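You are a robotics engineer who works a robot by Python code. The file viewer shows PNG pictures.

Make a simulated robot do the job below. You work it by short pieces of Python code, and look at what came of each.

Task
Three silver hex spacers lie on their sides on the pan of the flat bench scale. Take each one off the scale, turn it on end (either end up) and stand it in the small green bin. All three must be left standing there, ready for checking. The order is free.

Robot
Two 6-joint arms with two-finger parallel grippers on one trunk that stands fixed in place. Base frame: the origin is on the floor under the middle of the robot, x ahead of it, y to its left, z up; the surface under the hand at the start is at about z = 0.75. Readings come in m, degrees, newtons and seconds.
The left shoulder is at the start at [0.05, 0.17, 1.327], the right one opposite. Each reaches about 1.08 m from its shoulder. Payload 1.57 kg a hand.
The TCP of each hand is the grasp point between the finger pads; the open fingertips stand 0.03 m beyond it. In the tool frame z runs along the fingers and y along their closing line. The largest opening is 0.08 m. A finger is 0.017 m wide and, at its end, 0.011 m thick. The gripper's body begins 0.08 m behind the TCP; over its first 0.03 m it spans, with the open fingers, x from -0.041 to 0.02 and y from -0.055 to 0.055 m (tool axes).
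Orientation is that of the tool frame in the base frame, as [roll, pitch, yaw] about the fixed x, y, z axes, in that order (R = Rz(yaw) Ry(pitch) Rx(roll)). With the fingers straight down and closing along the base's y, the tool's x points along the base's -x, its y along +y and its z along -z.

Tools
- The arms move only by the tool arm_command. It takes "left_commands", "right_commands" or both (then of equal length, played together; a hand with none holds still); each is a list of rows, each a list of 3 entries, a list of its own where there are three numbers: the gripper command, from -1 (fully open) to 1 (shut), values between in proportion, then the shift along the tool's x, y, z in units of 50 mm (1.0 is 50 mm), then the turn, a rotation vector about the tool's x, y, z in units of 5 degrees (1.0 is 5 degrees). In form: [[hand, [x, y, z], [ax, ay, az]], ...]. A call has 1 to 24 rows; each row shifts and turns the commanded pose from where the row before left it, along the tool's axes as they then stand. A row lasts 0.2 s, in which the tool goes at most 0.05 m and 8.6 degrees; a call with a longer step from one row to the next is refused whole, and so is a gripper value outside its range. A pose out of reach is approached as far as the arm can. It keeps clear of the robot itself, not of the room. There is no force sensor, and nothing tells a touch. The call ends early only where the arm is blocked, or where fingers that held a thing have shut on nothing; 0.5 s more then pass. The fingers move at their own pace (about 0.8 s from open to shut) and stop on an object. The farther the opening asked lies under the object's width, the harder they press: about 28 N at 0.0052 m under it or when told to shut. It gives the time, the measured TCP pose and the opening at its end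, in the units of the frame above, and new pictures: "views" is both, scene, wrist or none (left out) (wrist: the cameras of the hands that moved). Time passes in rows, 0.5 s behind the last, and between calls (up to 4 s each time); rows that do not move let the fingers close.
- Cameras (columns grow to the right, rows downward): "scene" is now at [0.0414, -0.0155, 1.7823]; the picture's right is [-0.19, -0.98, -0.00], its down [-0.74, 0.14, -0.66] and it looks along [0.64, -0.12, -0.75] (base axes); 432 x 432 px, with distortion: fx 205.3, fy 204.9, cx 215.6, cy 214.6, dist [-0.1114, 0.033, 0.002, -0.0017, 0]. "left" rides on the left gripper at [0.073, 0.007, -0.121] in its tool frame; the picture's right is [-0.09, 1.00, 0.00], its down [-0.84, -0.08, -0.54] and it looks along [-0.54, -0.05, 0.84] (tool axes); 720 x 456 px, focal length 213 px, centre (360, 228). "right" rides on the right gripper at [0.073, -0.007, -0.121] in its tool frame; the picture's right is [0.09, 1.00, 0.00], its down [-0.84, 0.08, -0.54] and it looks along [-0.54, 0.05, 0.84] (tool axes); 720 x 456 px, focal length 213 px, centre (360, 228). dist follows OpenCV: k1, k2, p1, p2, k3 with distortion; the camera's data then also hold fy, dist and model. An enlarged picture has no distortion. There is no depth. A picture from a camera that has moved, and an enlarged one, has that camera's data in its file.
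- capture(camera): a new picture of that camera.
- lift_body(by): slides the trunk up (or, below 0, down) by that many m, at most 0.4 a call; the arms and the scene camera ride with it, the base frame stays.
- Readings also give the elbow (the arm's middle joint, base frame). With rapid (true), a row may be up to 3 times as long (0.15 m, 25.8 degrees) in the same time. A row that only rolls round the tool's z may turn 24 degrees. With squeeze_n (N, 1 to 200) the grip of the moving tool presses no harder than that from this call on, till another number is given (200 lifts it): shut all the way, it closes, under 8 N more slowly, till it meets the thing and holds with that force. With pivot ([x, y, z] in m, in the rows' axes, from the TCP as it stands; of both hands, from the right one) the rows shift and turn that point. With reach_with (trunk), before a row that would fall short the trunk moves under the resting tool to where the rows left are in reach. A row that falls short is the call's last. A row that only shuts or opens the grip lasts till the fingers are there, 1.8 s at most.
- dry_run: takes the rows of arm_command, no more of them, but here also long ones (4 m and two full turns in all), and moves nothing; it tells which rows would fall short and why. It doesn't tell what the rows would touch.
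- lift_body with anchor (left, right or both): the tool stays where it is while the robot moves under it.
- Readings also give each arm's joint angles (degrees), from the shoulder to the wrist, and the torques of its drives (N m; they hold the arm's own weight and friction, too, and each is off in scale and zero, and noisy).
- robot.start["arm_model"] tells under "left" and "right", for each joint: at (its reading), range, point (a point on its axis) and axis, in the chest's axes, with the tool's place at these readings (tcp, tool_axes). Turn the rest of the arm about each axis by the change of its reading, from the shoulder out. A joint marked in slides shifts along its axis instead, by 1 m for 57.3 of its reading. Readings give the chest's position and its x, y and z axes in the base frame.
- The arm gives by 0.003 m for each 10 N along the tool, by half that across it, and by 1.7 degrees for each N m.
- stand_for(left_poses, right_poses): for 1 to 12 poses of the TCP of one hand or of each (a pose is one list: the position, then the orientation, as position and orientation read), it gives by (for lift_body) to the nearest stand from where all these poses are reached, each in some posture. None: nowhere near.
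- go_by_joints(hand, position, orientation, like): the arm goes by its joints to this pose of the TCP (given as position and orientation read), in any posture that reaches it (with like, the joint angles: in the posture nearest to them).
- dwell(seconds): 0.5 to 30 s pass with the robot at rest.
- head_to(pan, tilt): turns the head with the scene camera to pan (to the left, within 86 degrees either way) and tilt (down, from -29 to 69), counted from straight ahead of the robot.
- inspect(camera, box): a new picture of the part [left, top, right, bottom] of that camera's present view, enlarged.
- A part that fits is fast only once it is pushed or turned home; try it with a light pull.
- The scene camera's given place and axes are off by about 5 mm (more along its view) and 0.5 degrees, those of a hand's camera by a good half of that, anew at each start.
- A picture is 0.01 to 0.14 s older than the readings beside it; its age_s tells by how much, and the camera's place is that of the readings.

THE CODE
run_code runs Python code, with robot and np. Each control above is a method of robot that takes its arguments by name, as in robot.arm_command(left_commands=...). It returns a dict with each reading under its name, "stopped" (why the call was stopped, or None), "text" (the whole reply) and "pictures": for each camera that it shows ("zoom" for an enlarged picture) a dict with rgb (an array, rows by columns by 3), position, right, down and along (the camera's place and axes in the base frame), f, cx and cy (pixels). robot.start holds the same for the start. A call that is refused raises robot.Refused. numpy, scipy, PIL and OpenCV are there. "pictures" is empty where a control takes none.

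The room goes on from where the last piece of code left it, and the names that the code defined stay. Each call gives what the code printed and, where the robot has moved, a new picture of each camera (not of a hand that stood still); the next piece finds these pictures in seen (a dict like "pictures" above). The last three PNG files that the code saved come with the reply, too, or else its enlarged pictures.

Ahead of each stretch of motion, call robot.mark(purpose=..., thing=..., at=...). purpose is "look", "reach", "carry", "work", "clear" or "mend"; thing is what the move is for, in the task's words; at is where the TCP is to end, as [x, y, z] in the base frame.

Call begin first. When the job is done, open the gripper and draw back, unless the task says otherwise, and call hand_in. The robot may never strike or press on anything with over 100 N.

Request:
begin()

```text
The code runs in /workdir/runs/start0.
t: 0.0
left_position: [0.7928, 0.1699, 1.1047]
left_orientation: [180.0, -0.1, -180.0]
left_grip_width: 0.08
left_joint angles: [0.0, 0.0, 8.4, 11.2, 0.0, -90.0, 0.0]
left_joint torques: [-0.02, 0.04, -0.15, 0.02, 0.01, -0.03, -0.01]
left_elbow: [0.6924, 0.169, 1.3256]
right_position: [0.5419, -0.3865, 1.106]
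right_orientation: [180.0, 0.0, -180.0]
right_grip_width: 0.0799
right_joint angles: [23.8, 0.0, 3.4, 4.3, 0.0, -90.0, -23.8]
right_joint torques: [-0.24, 0.14, -0.03, 0.08, -0.03, -0.05, 0.01]
right_elbow: [0.4476, -0.345, 1.3274]
trunk travel left (down, up): [-0.832, 0.138]
chest position: [0.0025, -0.001, 1.3263]
chest axes: [[1.0, 0.0002, -0.0014], [-0.0002, 1.0, 0.0003], [0.0014, -0.0003, 1.0]]
head pan, tilt: [-10.7, 48.9]
at 0 s; pictures: scene, right, left
```

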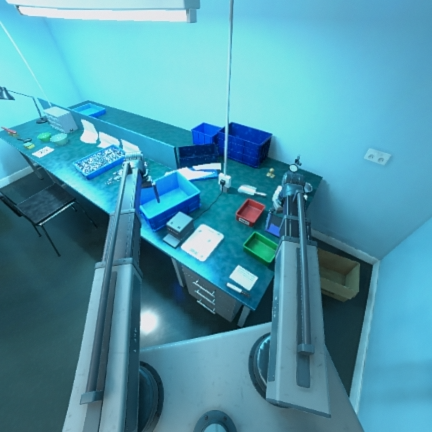

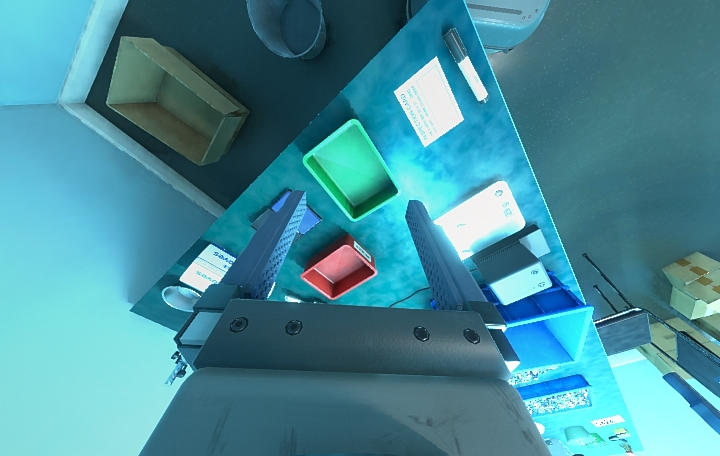

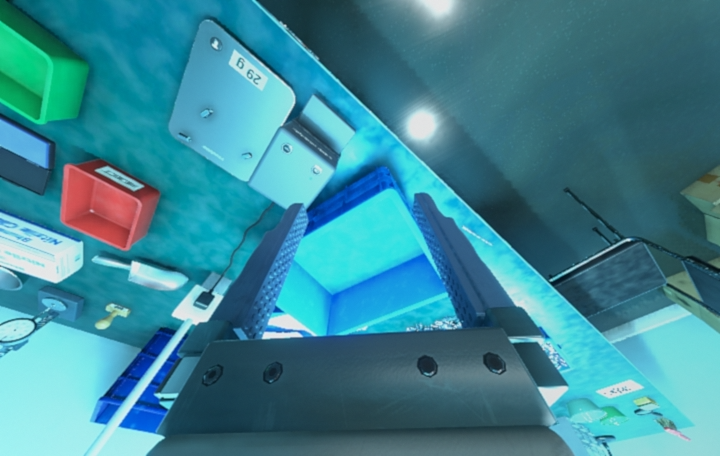

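```python
import json
print({k:(v if k!='pictures' else None) for k,v in robot.start.items()})
for k,p in robot.start['pictures'].items():
    print(k,{a:b for a,b in p.items() if a!='rgb'})
from PIL import Image
z1=robot.inspect(camera='scene',box=[160,195,290,290]); 
z2=robot.inspect(camera='left',box=[150,0,370,220])
z3=robot.inspect(camera='right',box=[280,100,560,320])
print(z1['text'])
```

```text
{'stopped': None, 'text': 't: 0.0\nleft_position: [0.7928, 0.1699, 1.1047]\nleft_orientation: [180.0, -0.1, -180.0]\nleft_grip_width: 0.08\nleft_joint angles: [0.0, 0.0, 8.4, 11.2, 0.0, -90.0, 0.0]\nleft_joint torques: [-0.02, 0.04, -0.15, 0.02, 0.01, -0.03, -0.01]\nleft_elbow: [0.6924, 0.169, 1.3256]\nright_position: [0.5419, -0.3865, 1.106]\nright_orientation: [180.0, 0.0, -180.0]\nright_grip_width: 0.0799\nright_joint angles: [23.8, 0.0, 3.4, 4.3, 0.0, -90.0, -23.8]\nright_joint torques: [-0.24, 0.14, -0.03, 0.08, -0.03, -0.05, 0.01]\nright_elbow: [0.4476, -0.345, 1.3274]\ntrunk travel left (down, up): [-0.832, 0.138]\nchest position: [0.0025, -0.001, 1.3263]\nchest axes: [[1.0, 0.0002, -0.0014], [-0.0002, 1.0, 0.0003], [0.0014, -0.0003, 1.0]]\nhead pan, tilt: [-10.7, 48.9]', 't': 0.0, 'left_position': [0.7928, 0.1699, 1.1047], 'left_orientation': [180.0, -0.1, -180.0], 'left_grip_width': 0.08, 'left_joint angles': [0.0, 0.0, 8.4, 11.2, 0.0, -90.0, 0.0], 'left_joint torques': [-0.02, 0.04, -0.15, 0.02, 0.01, -0.03, -0.01], 'left_elbow': [0.6924, 0.169, 1.3256], 'right_position': [0.5419, -0.3865, 1.106], 'right_orientation': [180.0, 0.0, -180.0], 'right_grip_width': 0.0799, 'right_joint angles': [23.8, 0.0, 3.4, 4.3, 0.0, -90.0, -23.8], 'right_joint torques': [-0.24, 0.14, -0.03, 0.08, -0.03, -0.05, 0.01], 'right_elbow': [0.4476, -0.345, 1.3274], 'trunk travel left (down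, up)': [-0.832, 0.138], 'chest position': [0.0025, -0.001, 1.3263], 'chest axes': [[1.0, 0.0002, -0.0014], [-0.0002, 1.0, 0.0003], [0.0014, -0.0003, 1.0]], 'head pan, tilt': [-10.7, 48.9], 'pictures': None, 'arm_model': {'left': {'at': [0.0, 0.0, 8.38, 11.21, 0.0, -89.98, 0.0], 'range': [[-107.0, 107.0], [0.0, 0.0], [0.0, 14.0], [0.0, 14.0], [-164.0, 164.0], [-115.0, 115.0], [-172.0, 172.0]], 'point': [[0.0483, 0.1704, -0.1093], [0.0481, 0.1704, 0.0007], [0.4744, 0.1704, 0.0013], [0.6901, 0.1704, 0.0016], [0.6901, 0.1704, 0.0016], [0.7901, 0.1704, 0.0018], [0.7903, 0.1704, -0.0632]], 'axis': [[-0.0014, 0.0003, 1.0], [0.0, 0.0, 0.0], [1.0, 0.0, 0.0014], [1.0, 0.0, 0.0014], [-1.0, 0.0, -0.0014], [0.0, -1.0, 0.0003], [-0.0018, 0.0003, 1.0]], 'slides': [False, False, True, True, False, False, False], 'tcp': [0.7905, 0.1704, -0.2182], 'tool_axes': [[-1.0, 0.0, -0.0018], [0.0, 1.0, -0.0003], [0.0018, -0.0003, -1.0]]}, 'right': {'at': [23.82, 0.01, 3.45, 4.3, 0.01, -89.95, -23.84], 'range': [[-107.0, 107.0], [0.0, 0.0], [0.0, 14.0], [0.0, 14.0], [-164.0, 164.0], [-115.0, 115.0], [-172.0, 172.0]], 'point': [[0.0483, -0.1696, -0.1092], [0.0481, -0.1696, 0.0008], [0.3593, -0.307, 0.0013], [0.4462, -0.3453, 0.0015], [0.4462, -0.3453, 0.0015], [0.5377, -0.3857, 0.0016], [0.5378, -0.3857, -0.0634]], 'axis': [[0.0014, -0.0003, -1.0], [0.0, 0.0, 0.0], [0.9148, -0.4039, 0.0014], [0.9148, -0.4039, 0.0014], [0.9148, -0.4039, 0.0014], [-0.4039, -0.9148, -0.0005], [0.0023, -0.0005, -1.0]], 'slides': [False, False, True, True, False, False, False], 'tcp': [0.5382, -0.3858, -0.2184], 'tool_axes': [[-1.0, -0.0003, -0.0023], [-0.0003, 1.0, -0.0005], [0.0023, -0.0005, -1.0]]}}}
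scene {'position': array([ 0.0414, -0.0155,  1.7823]), 'right': array([-1.857e-01, -9.826e-01, -1.000e-04]), 'down': array([-0.7417,  0.1402, -0.6559]), 'along': array([ 0.6445, -0.1217, -0.7548]), 'f': 205.3, 'cx': 215.6, 'cy': 214.6, 'fy': 204.9, 'dist': array([-0.1114,  0.033 ,  0.002 , -0.0017,  0.    ]), 'model': 'radial', 'age_s': 0.13}
right {'position': array([ 0.469 , -0.3933,  1.2266]), 'right': array([-9.260e-02,  9.957e-01,  7.000e-04]), 'down': array([0.8374, 0.0774, 0.5411]), 'along': array([ 0.5388,  0.0506, -0.8409]), 'f': 213.0, 'cx': 360.0, 'cy': 228.0, 'age_s': 0.102}
left {'position': array([0.7226, 0.1772, 1.2268]), 'right': array([0.0895, 0.996 , 0.0019]), 'down': array([ 0.8377, -0.0763,  0.5408]), 'along': array([ 0.5388, -0.0469, -0.8411]), 'f': 213.0, 'cx': 360.0, 'cy': 228.0, 'age_s': 0.117}
3.24 times; it has an f, cx and cy of its own
at 0 s; pictures: 002_zoom.png, 003_zoom.png, 004_zoom.png
```

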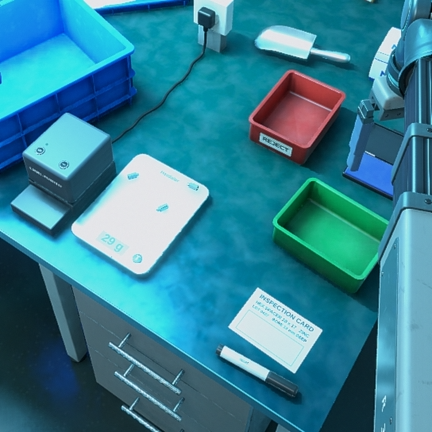

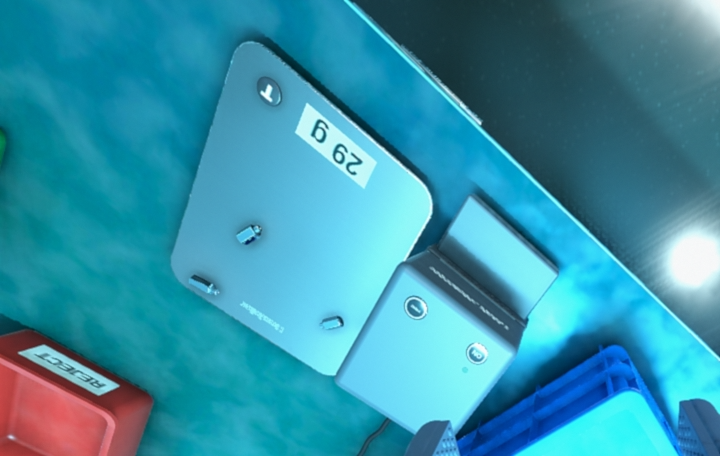

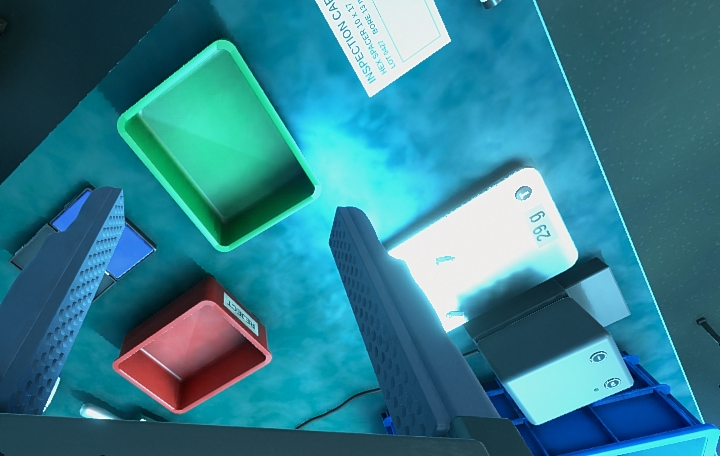

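```python
def save(p,name,scale=1):
    im=Image.fromarray(p['rgb'].astype(np.uint8))
    if scale!=1: im=im.resize((int(im.width*scale),int(im.height*scale)),Image.BICUBIC)
    im.save(name)
zl=robot.inspect(camera='left',box=[165,90,275,170])['pictures']['zoom']
zs=robot.inspect(camera='scene',box=[180,215,230,265])['pictures']['zoom']
zc=robot.inspect(camera='right',box=[380,50,480,150])['pictures']['zoom']
save(zl,'a.png',1.5);save(zs,'b.png',2);save(zc,'c.png',1.5)
for p in (zl,zs,zc): print({a:b for a,b in p.items() if a!='rgb'},p['rgb'].shape)
```

```text
{'position': array([0.7226, 0.1772, 1.2268]), 'right': array([0.0895, 0.996 , 0.0019]), 'down': array([ 0.8377, -0.0763,  0.5408]), 'along': array([ 0.5388, -0.0469, -0.8411]), 'f': 1214.3, 'cx': 1158.0, 'cy': 786.6, 'age_s': 0.117} (456, 720, 3)
{'position': array([ 0.0414, -0.0155,  1.7823]), 'right': array([-1.857e-01, -9.826e-01, -1.000e-04]), 'down': array([-0.7417,  0.1402, -0.6559]), 'along': array([ 0.6445, -0.1217, -0.7548]), 'f': 1754.7, 'cx': 307.1, 'cy': -3.2, 'age_s': 0.13} (432, 432, 3)
{'position': array([ 0.469 , -0.3933,  1.2266]), 'right': array([-9.260e-02,  9.957e-01,  7.000e-04]), 'down': array([0.8374, 0.0774, 0.5411]), 'along': array([ 0.5388,  0.0506, -0.8409]), 'f': 971.4, 'cx': 40.8, 'cy': 811.7, 'age_s': 0.102} (456, 720, 3)
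at 0 s; pictures: a.png, b.png, c.png
```

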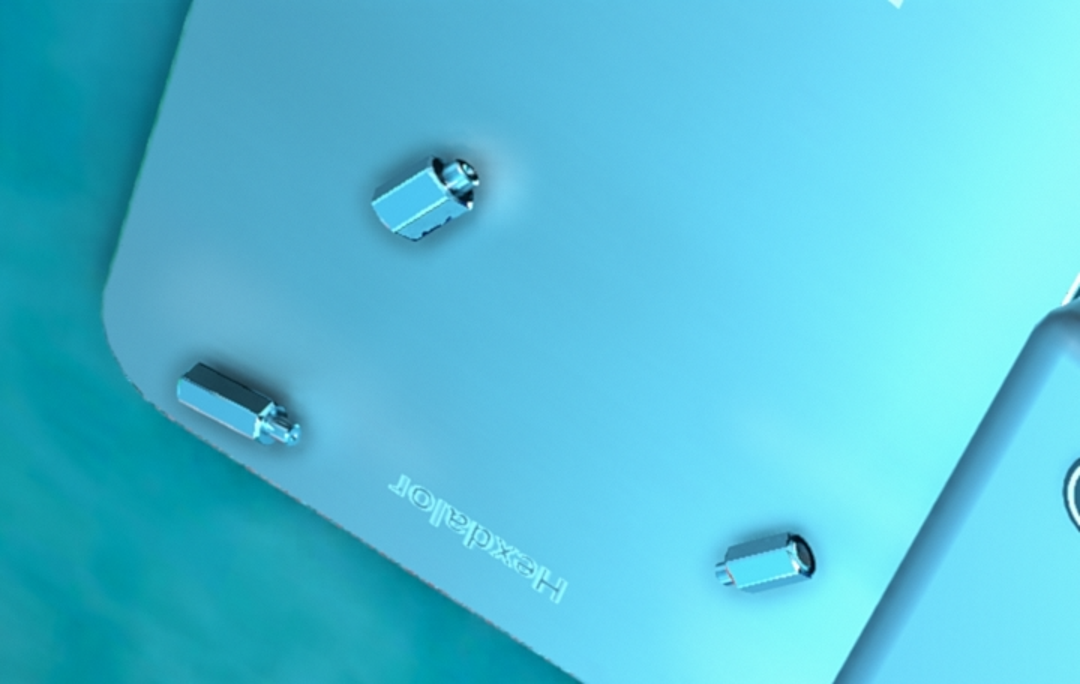

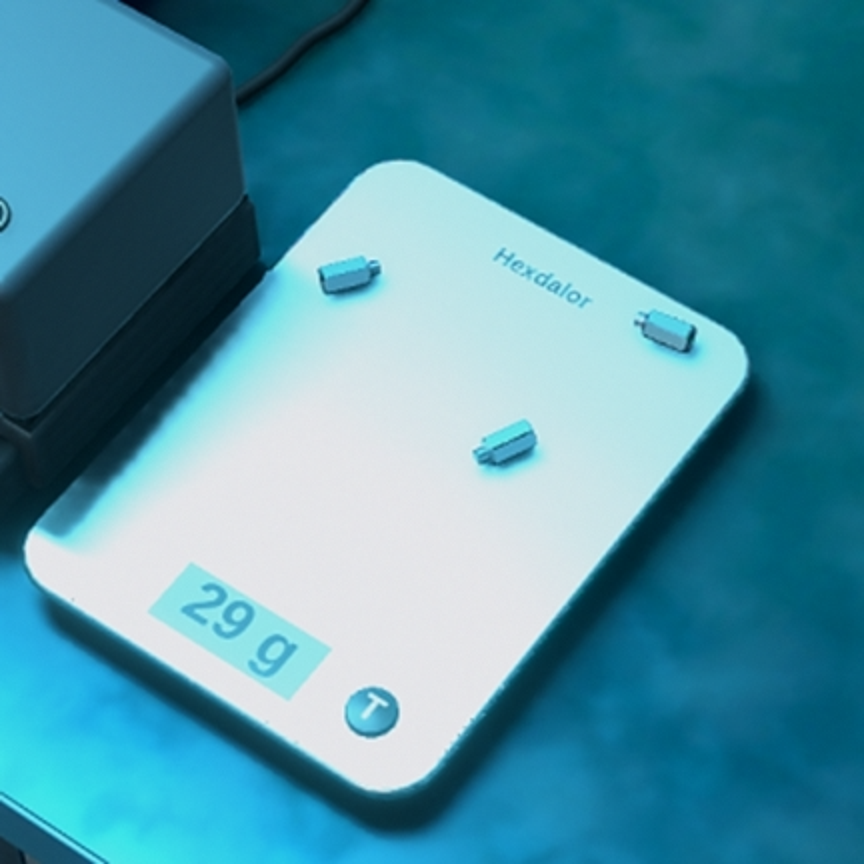

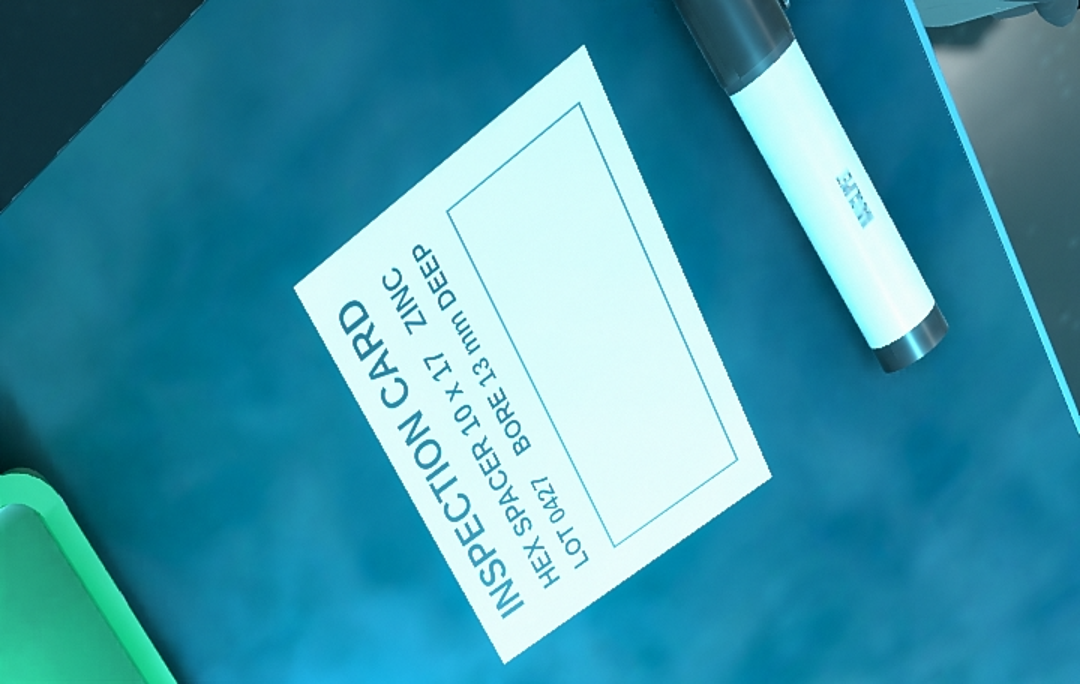

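```python
def ray(p,u,v):
    d=p['along']+p['right']*(u-p['cx'])/p['f']+p['down']*(v-p['cy'])/p.get('fy',p['f'])
    return np.array(p['position'],float),d/np.linalg.norm(d)
def onz(p,u,v,z):
    o,d=ray(p,u,v); return o+d*(z-o[2])/d[2]
def tri(*obs):
    A=np.zeros((3,3));b=np.zeros(3);R=[]
    for p,u,v in obs:
        o,d=ray(p,u,v);M=np.eye(3)-np.outer(d,d);A+=M;b+=M@o;R.append((o,M))
    x=np.linalg.solve(A,b)
    return x,[round(float(np.linalg.norm(M@(x-o))),4) for o,M in R]
def proj(p,X):
    d=np.array(X)-p['position']; z=d@p['along']
    return np.array([p['cx']+p['f']*(d@p['right'])/z,p['cy']+p.get('fy',p['f'])*(d@p['down'])/z])
np.set_printoptions(precision=4,suppress=True)
for n,a,b in [('mid',(420,198),(511,441)),('corner',(228,402),(670,331)),('prn',(768,562),(345,274))]:
    print(n,tri((zl,a[0]/1.5,a[1]/1.5),(zs,b[0]/2,b[1]/2)))
gb_r=robot.inspect(camera='right',box=[290,110,410,230])['pictures']['zoom']
gb_s=robot.inspect(camera='scene',box=[232,220,290,278])['pictures']['zoom']
gb_l=robot.inspect(camera='left',box=[0,0,200,130])['pictures']['zoom']
save(gb_r,'a.png',2);save(gb_s,'b.png',2);save(gb_l,'c.png',1.5)
```

```text
mid (array([ 0.7266, -0.1133,  0.7597]), [0.0089, 0.0089])
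corner (array([ 0.7623, -0.1765,  0.7621]), [0.0097, 0.0097])
prn (array([ 0.8109, -0.0663,  0.758 ]), [0.0092, 0.0092])
at 0 s; pictures: a.png, b.png, c.png
```

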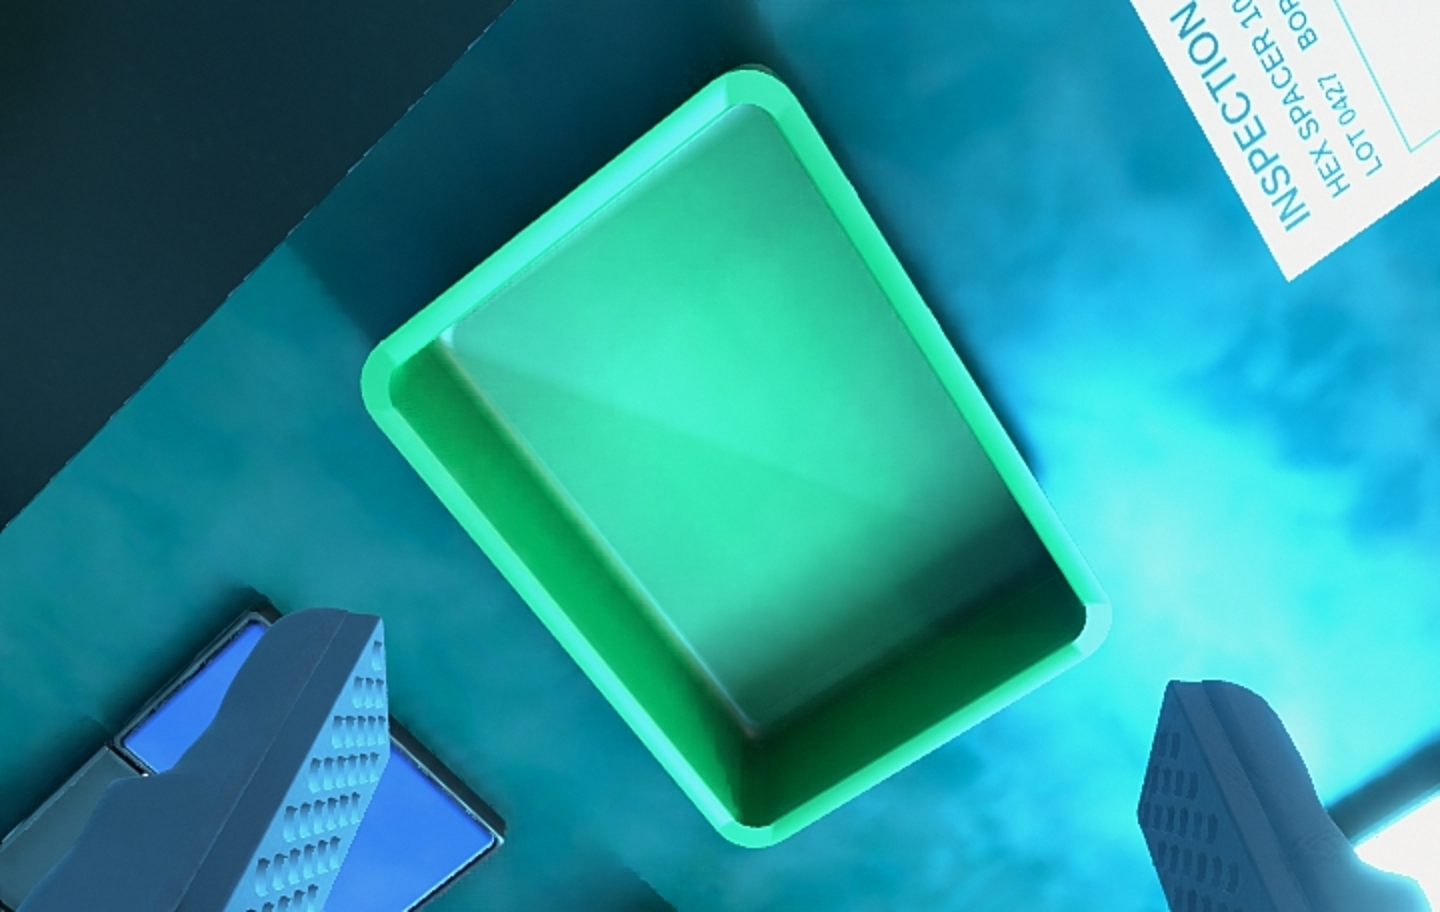

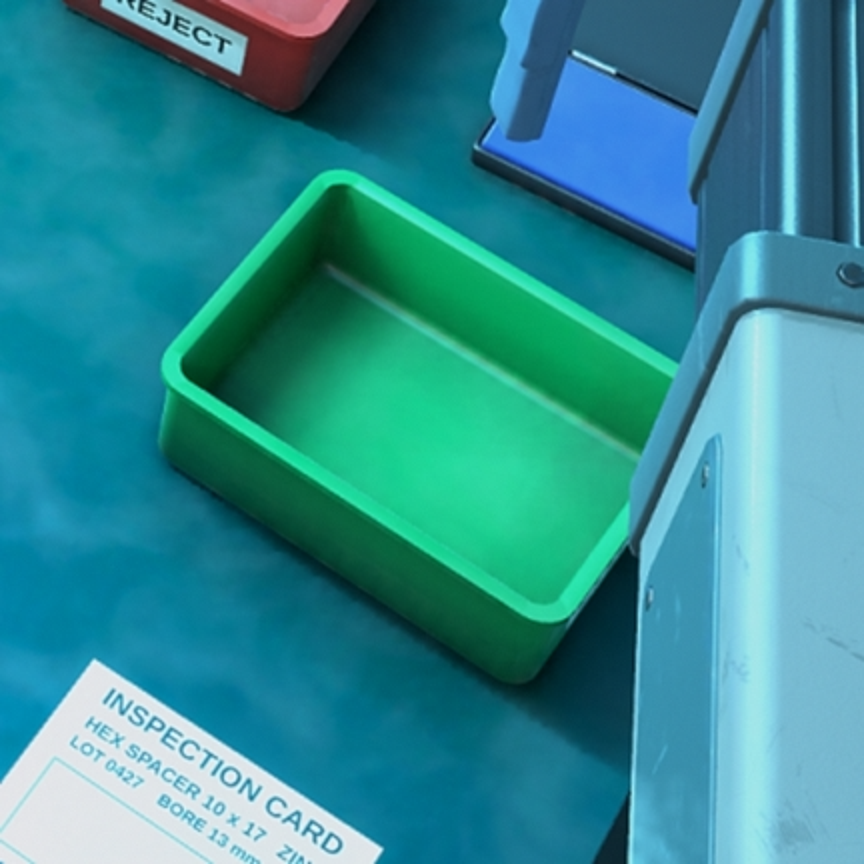

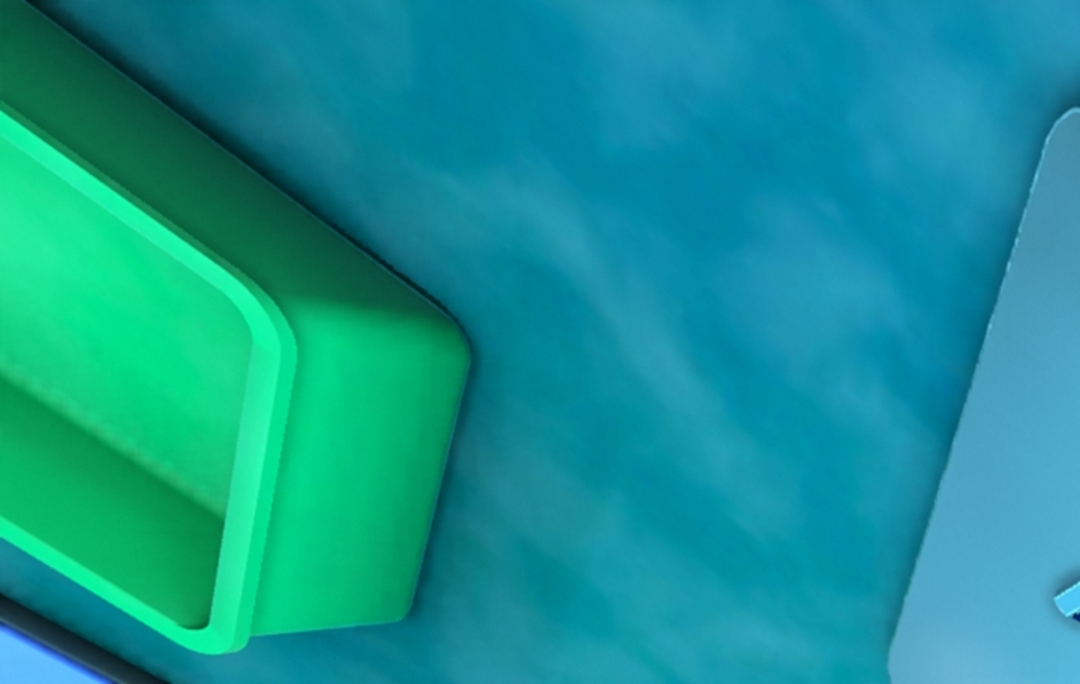

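```python
sc_r=robot.inspect(camera='right',box=[425,170,565,310])['pictures']['zoom']
sc_l=robot.inspect(camera='left',box=[160,10,360,215])['pictures']['zoom']
sc_s=robot.inspect(camera='scene',box=[158,200,228,270])['pictures']['zoom']
save(sc_r,'a.png',2);save(sc_l,'b.png',2);save(sc_s,'c.png',2)
```

```text
at 0 s; pictures: a.png, b.png, c.png
```

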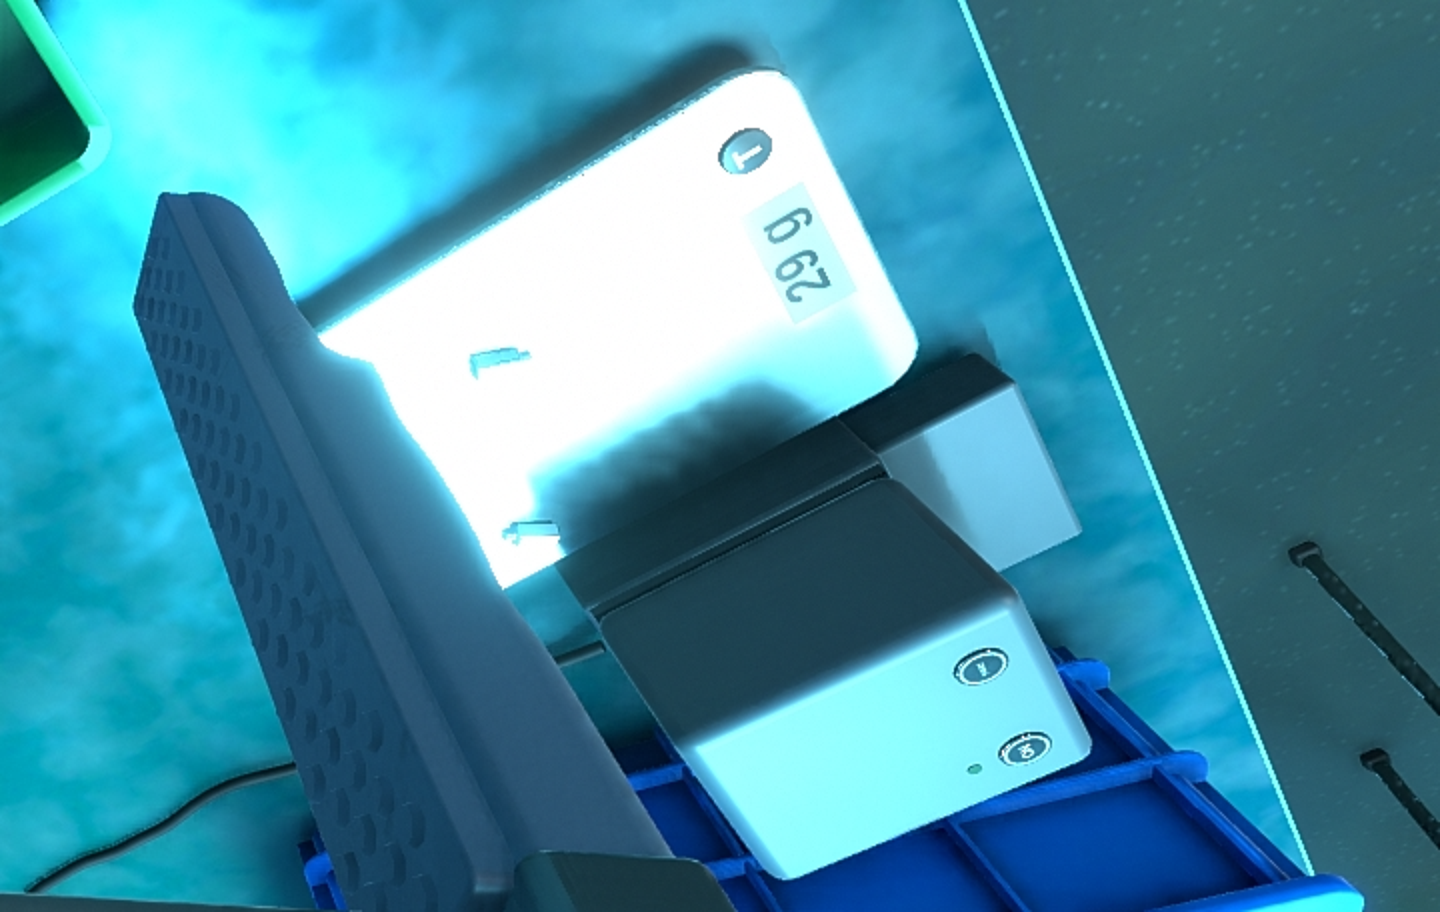

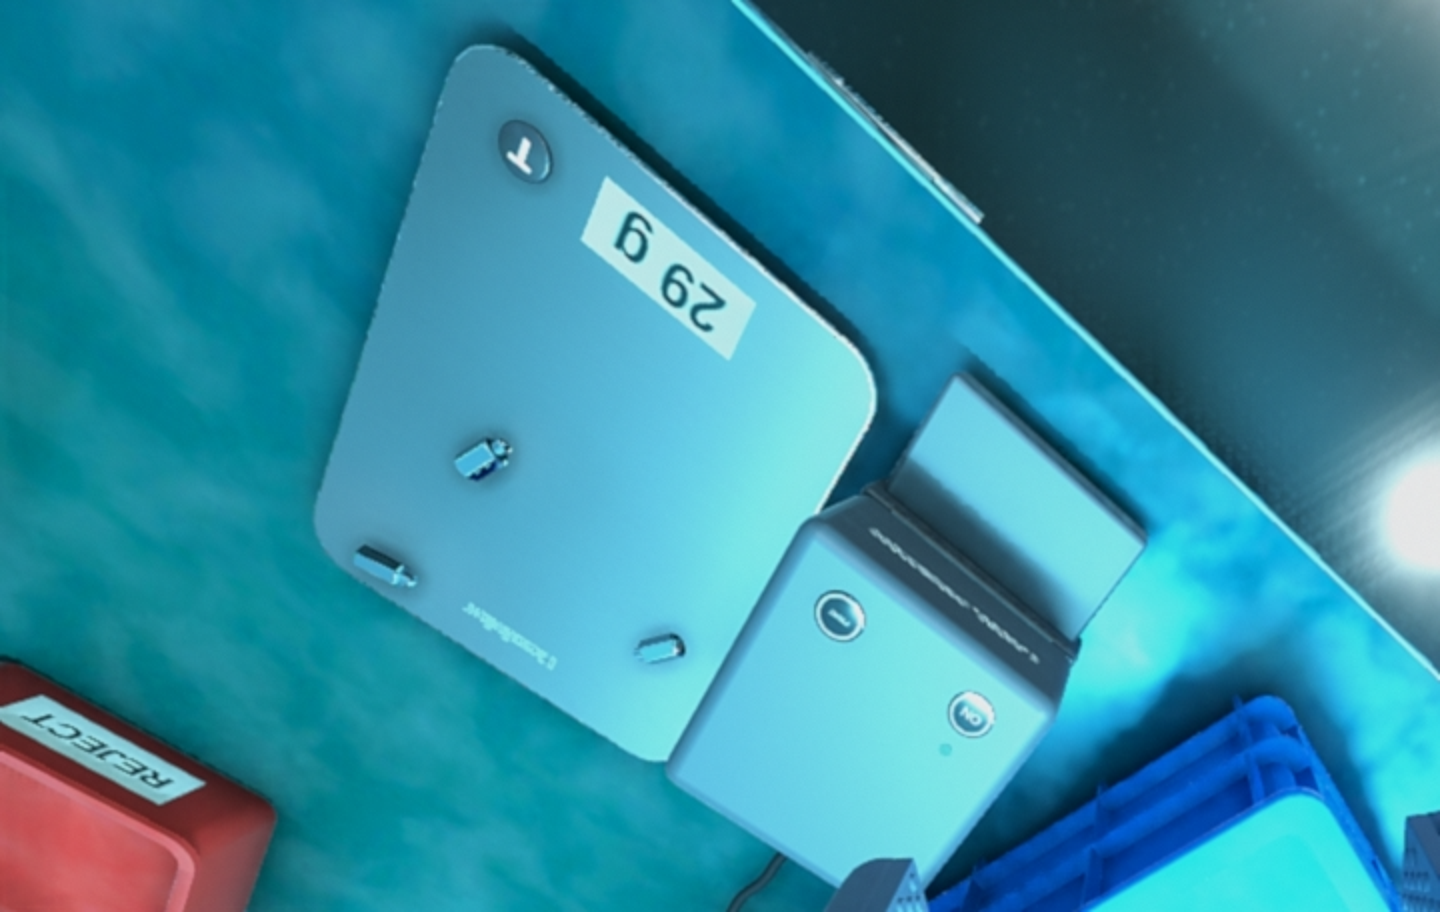

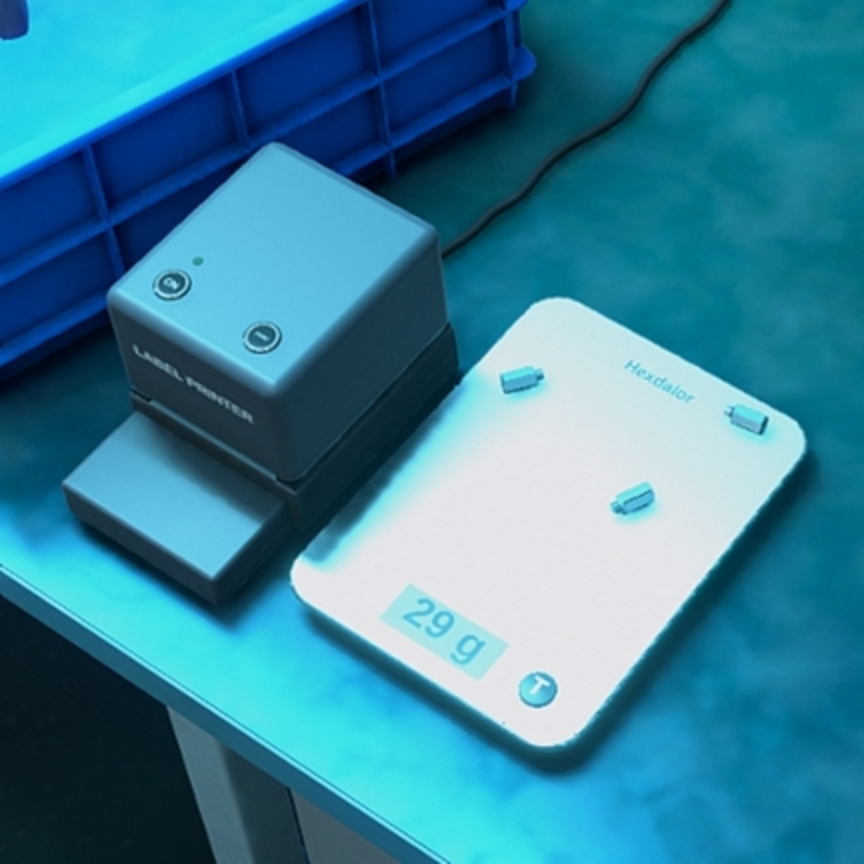

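```python
rb_r=robot.inspect(camera='right',box=[295,228,385,304])['pictures']['zoom']
rb_l=robot.inspect(camera='left',box=[55,152,165,256])['pictures']['zoom']
rb_s=robot.inspect(camera='scene',box=[215,170,275,230])['pictures']['zoom']
save(rb_r,'a.png',2);save(rb_l,'b.png',2);save(rb_s,'c.png',2)
```

```text
at 0 s; pictures: a.png, b.png, c.png
```

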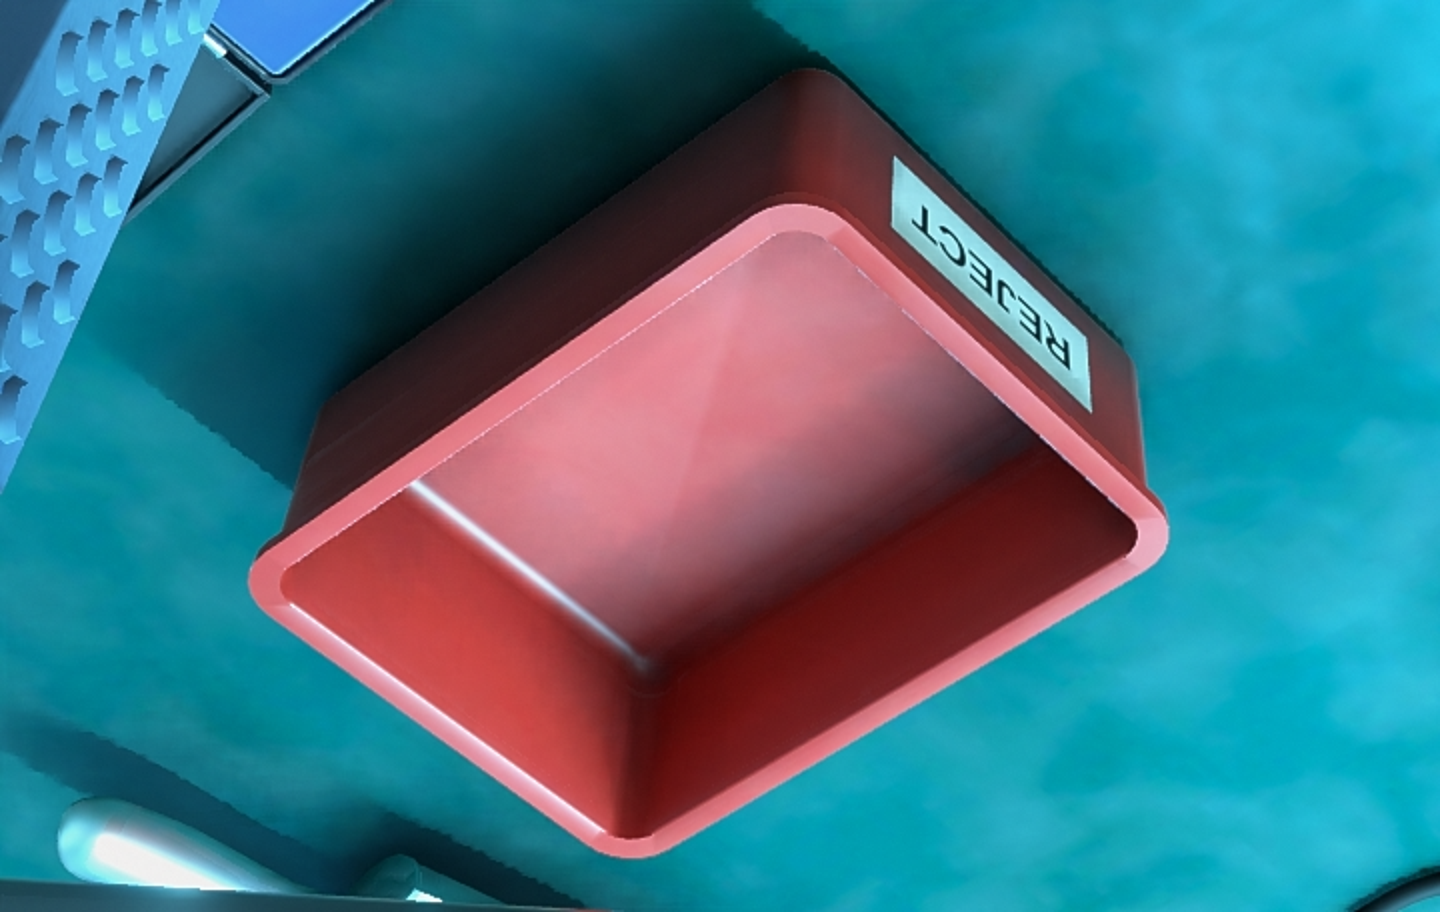

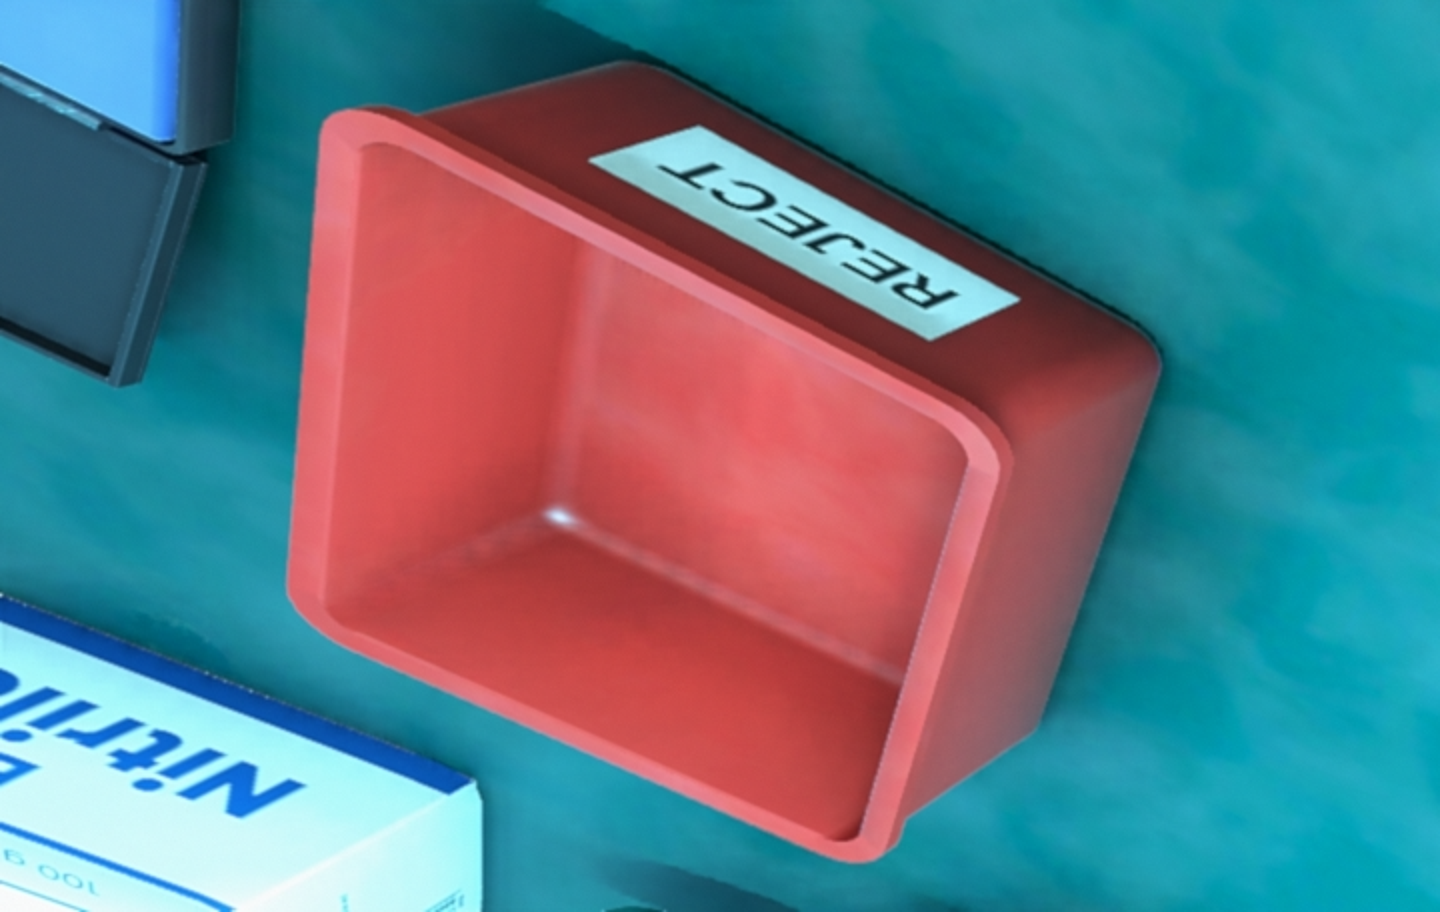

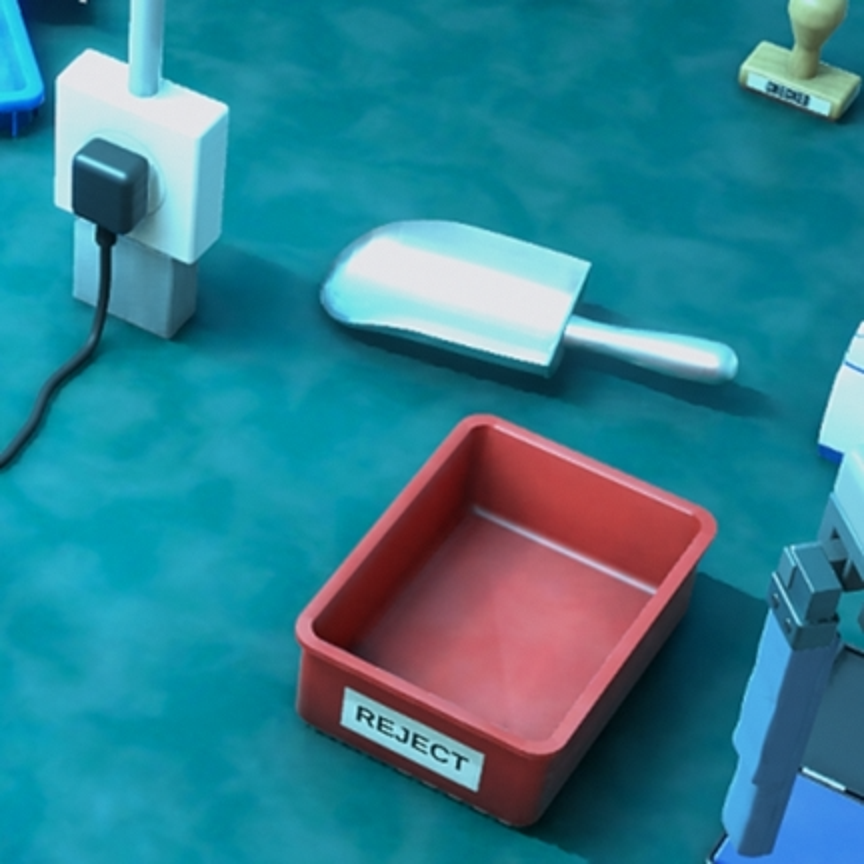

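```python
from scipy.optimize import least_squares
from scipy.spatial.transform import Rotation as Rot
# observations: name -> list of (cam, pic, u, v, scale)
OBS={
'T':[('r',sc_r,745,151,2),('l',sc_l,525,152,2),('s',sc_s,538,688,2)],
'd1':[('r',sc_r,803,183,2),('l',sc_l,606,177,2),('s',sc_s,479,681,2)],
'd2':[('r',sc_r,743,216,2),('l',sc_l,581,240,2),('s',sc_s,507,647,2)],
'd3':[('r',sc_r,795,324,2),('l',sc_l,730,360,2),('s',sc_s,409,584,2)],
'd4':[('r',sc_r,857,291,2),('l',sc_l,756,303,2),('s',sc_s,379,617,2)],
'feed':[('r',sc_r,980,667,2),('l',sc_l,839,616,2),('s',sc_s,261,336,2)],
'on':[('r',sc_r,1025,749,2),('l',sc_l,970,714,2),('s',sc_s,171,285,2)],
'led':[('r',sc_r,974,769,2),('l',sc_l,945,749,2),('s',sc_s,198,261,2)],
'r1':[('r',rb_r,894,156,2),('l',rb_l,699,125,2),('s',rb_s,478,792,2)],
'r2':[('r',rb_r,892,226,2),('l',rb_l,588,160,2),('s',rb_s,484,756,2)],
'r3':[('r',rb_r,1092,413,2),('l',rb_l,932,340,2),('s',rb_s,345,687,2)],
'r4':[('r',rb_r,1087,339,2),('l',rb_l,1021,299,2),('s',rb_s,341,724,2)],
'c1':[('r',zc,293,288,1.5),('s',gb_s,383,851,2)],
'c2':[('r',zc,505,664,1.5),('s',gb_s,94,659,2)],
}
def adj(p,x):
    # x: 6 vector in camera frame (dpos, drot)
    B=np.stack([p['right'],p['down'],p['along']],1)
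    U,_,Vt=np.linalg.svd(B);B=U@Vt
    B2=B@Rot.from_rotvec(x[3:]).as_matrix()
    q=dict(p);q['position']=p['position']+B@x[:3];q['right'],q['down'],q['along']=B2.T
    return q
cams=['r','l','s'];sig={'r':[.003]*3+[.005]*3,'l':[.003]*3+[.005]*3,'s':[.005,.005,.008]+[.009]*3}
def bundle(OBS):
    names=list(OBS)
    X0=[tri(*[(p,u/s,v/s) for c,p,u,v,s in OBS[n]])[0] for n in names]
    def res(x):
        C={c:x[6*i:6*i+6] for i,c in enumerate(cams)};P=x[18:].reshape(-1,3);r=[]
        for c in cams:r+=list(C[c]/sig[c])
        for n,X in zip(names,P):
            for c,p,u,v,s in OBS[n]: r+=list((proj(adj(p,C[c]),X)-np.array([u,v])/s)/0.7)
        D=dict(zip(names,P))
        for a,b in [('d1','d2'),('d2','d3'),('d3','d4'),('c1','c2'),('r1','r4'),('r2','r3')]: r.append((D[a][2]-D[b][2])/0.0003)
        return np.array(r)
    s=least_squares(res,np.r_[np.zeros(18),np.ravel(X0)])
    return {c:s.x[6*i:6*i+6] for i,c in enumerate(cams)},dict(zip(names,s.x[18:].reshape(-1,3))),s
C,P,s=bundle(OBS)
print(C,s.cost,len(s.fun));
for n in P:print(n,P[n])
def T3(*o): return tri(*[(adj(p,C[c]),u/s,v/s) for c,p,u,v,s in o])
print('mid',T3(('l',zl,420,198,1.5),('s',zs,511,441,2)))
print('corner',T3(('l',zl,228,402,1.5),('s',zs,670,331,2)))
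print('prn',T3(('l',zl,768,562,1.5),('s',zs,345,274,2)))
print('rim near-left',T3(('r',gb_r,1097,630,2),('l',gb_l,262,318,1.5),('s',gb_s,171,370,2)))
print('rim far-left',T3(('r',gb_r,750,836,2),('l',gb_l,215,640,1.5),('s',gb_s,335,177,2)))
print('rim near-right',T3(('r',gb_r,755,86,2),('s',gb_s,550,613,2)))
print('floor far-left',T3(('r',gb_r,752,732,2),('s',gb_s,328,267,2)))
```

```text
{'r': array([ 0.    ,  0.0009, -0.0044, -0.0014,  0.0032,  0.003 ]), 'l': array([ 0.001 , -0.0021,  0.0039, -0.0011,  0.0013,  0.0004]), 's': array([ 0.0018, -0.003 ,  0.0052,  0.0123, -0.0016, -0.0013])} 16.74883891093704 104
T [ 0.6391 -0.048   0.7683]
d1 [ 0.6487 -0.0215  0.7679]
d2 [ 0.6647 -0.0373  0.7677]
d3 [0.7077 0.0046 0.7675]
d4 [0.6909 0.0209 0.7676]
feed [0.7905 0.0553 0.8651]
on [0.8299 0.0953 0.8652]
led [0.8428 0.0825 0.8646]
r1 [ 0.8111 -0.3744  0.7628]
r2 [ 0.8112 -0.3745  0.7888]
r3 [ 0.8612 -0.3244  0.7888]
r4 [ 0.861  -0.3244  0.7628]
c1 [ 0.4637 -0.3262  0.748 ]
c2 [ 0.557  -0.2415  0.7481]
mid (array([ 0.7327, -0.1097,  0.7718]), [0.0002, 0.0002])
corner (array([ 0.7685, -0.1729,  0.7723]), [0.0, 0.0])
prn (array([ 0.8145, -0.0629,  0.7723]), [0.0001, 0.0001])
rim near-left (array([ 0.6421, -0.2901,  0.8077]), [0.0006, 0.0001, 0.0005])
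rim far-left (array([ 0.7193, -0.3818,  0.8064]), [0.0004, 0.0008, 0.0007])
rim near-right (array([ 0.5141, -0.3966,  0.8094]), [0.0001, 0.0001])
floor far-left (array([ 0.7097, -0.3831,  0.7565]), [0.0003, 0.0003])
at 0 s; pictures: none, as the robot has not moved
```

```python
h1=robot.inspect(camera='scene',box=[255,150,345,250])['pictures']['zoom']
h2=robot.inspect(camera='scene',box=[100,140,180,220])['pictures']['zoom']
h3=robot.inspect(camera='scene',box=[0,150,300,432])['pictures']['zoom']
save(h1,'a.png',2);save(h2,'b.png',2);save(h3,'c.png',2)
for rows in ([[-1,[0,0,0.4],[0,0,0]]],[[-1,[0,0,1],[0,0,0]]]*5,[[-1,[0,0,0],[1,0,0]]]*9):
    try:
        print(robot.dry_run(right_commands=rows)['text'])
    except Exception as e: print('ERR',e)
print(robot.stand_for(right_poses=[[0.73,-0.11,0.8,180,0,180]])['text'])
```

```text
right hand would fall short: row 1 (row 1: the arm can't take that pose from this posture; short by 0.02 m and 0.0 degrees; no clear posture reaches the last pose from here; with reach_with the robot looks for a place from which the rows are in reach)
right hand would fall short: row 1, 2, 3, 4, 5 (row 1: the arm can't take that pose from this posture; short by 0.049 m and 0.0 degrees; the last pose is in reach with the trunk moved by -0.25 m; with reach_with the robot looks for a place from which the rows are in reach)
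right hand would fall short: row 6, 7, 8, 9 (row 6: the arm can't take that pose from this posture; short by 0.001 m and 4.0 degrees; no clear posture reaches the last pose from here; with reach_with the robot looks for a place from which the rows are in reach)
by: None
at 0 s; pictures: scene, a.png, b.png, c.png
```

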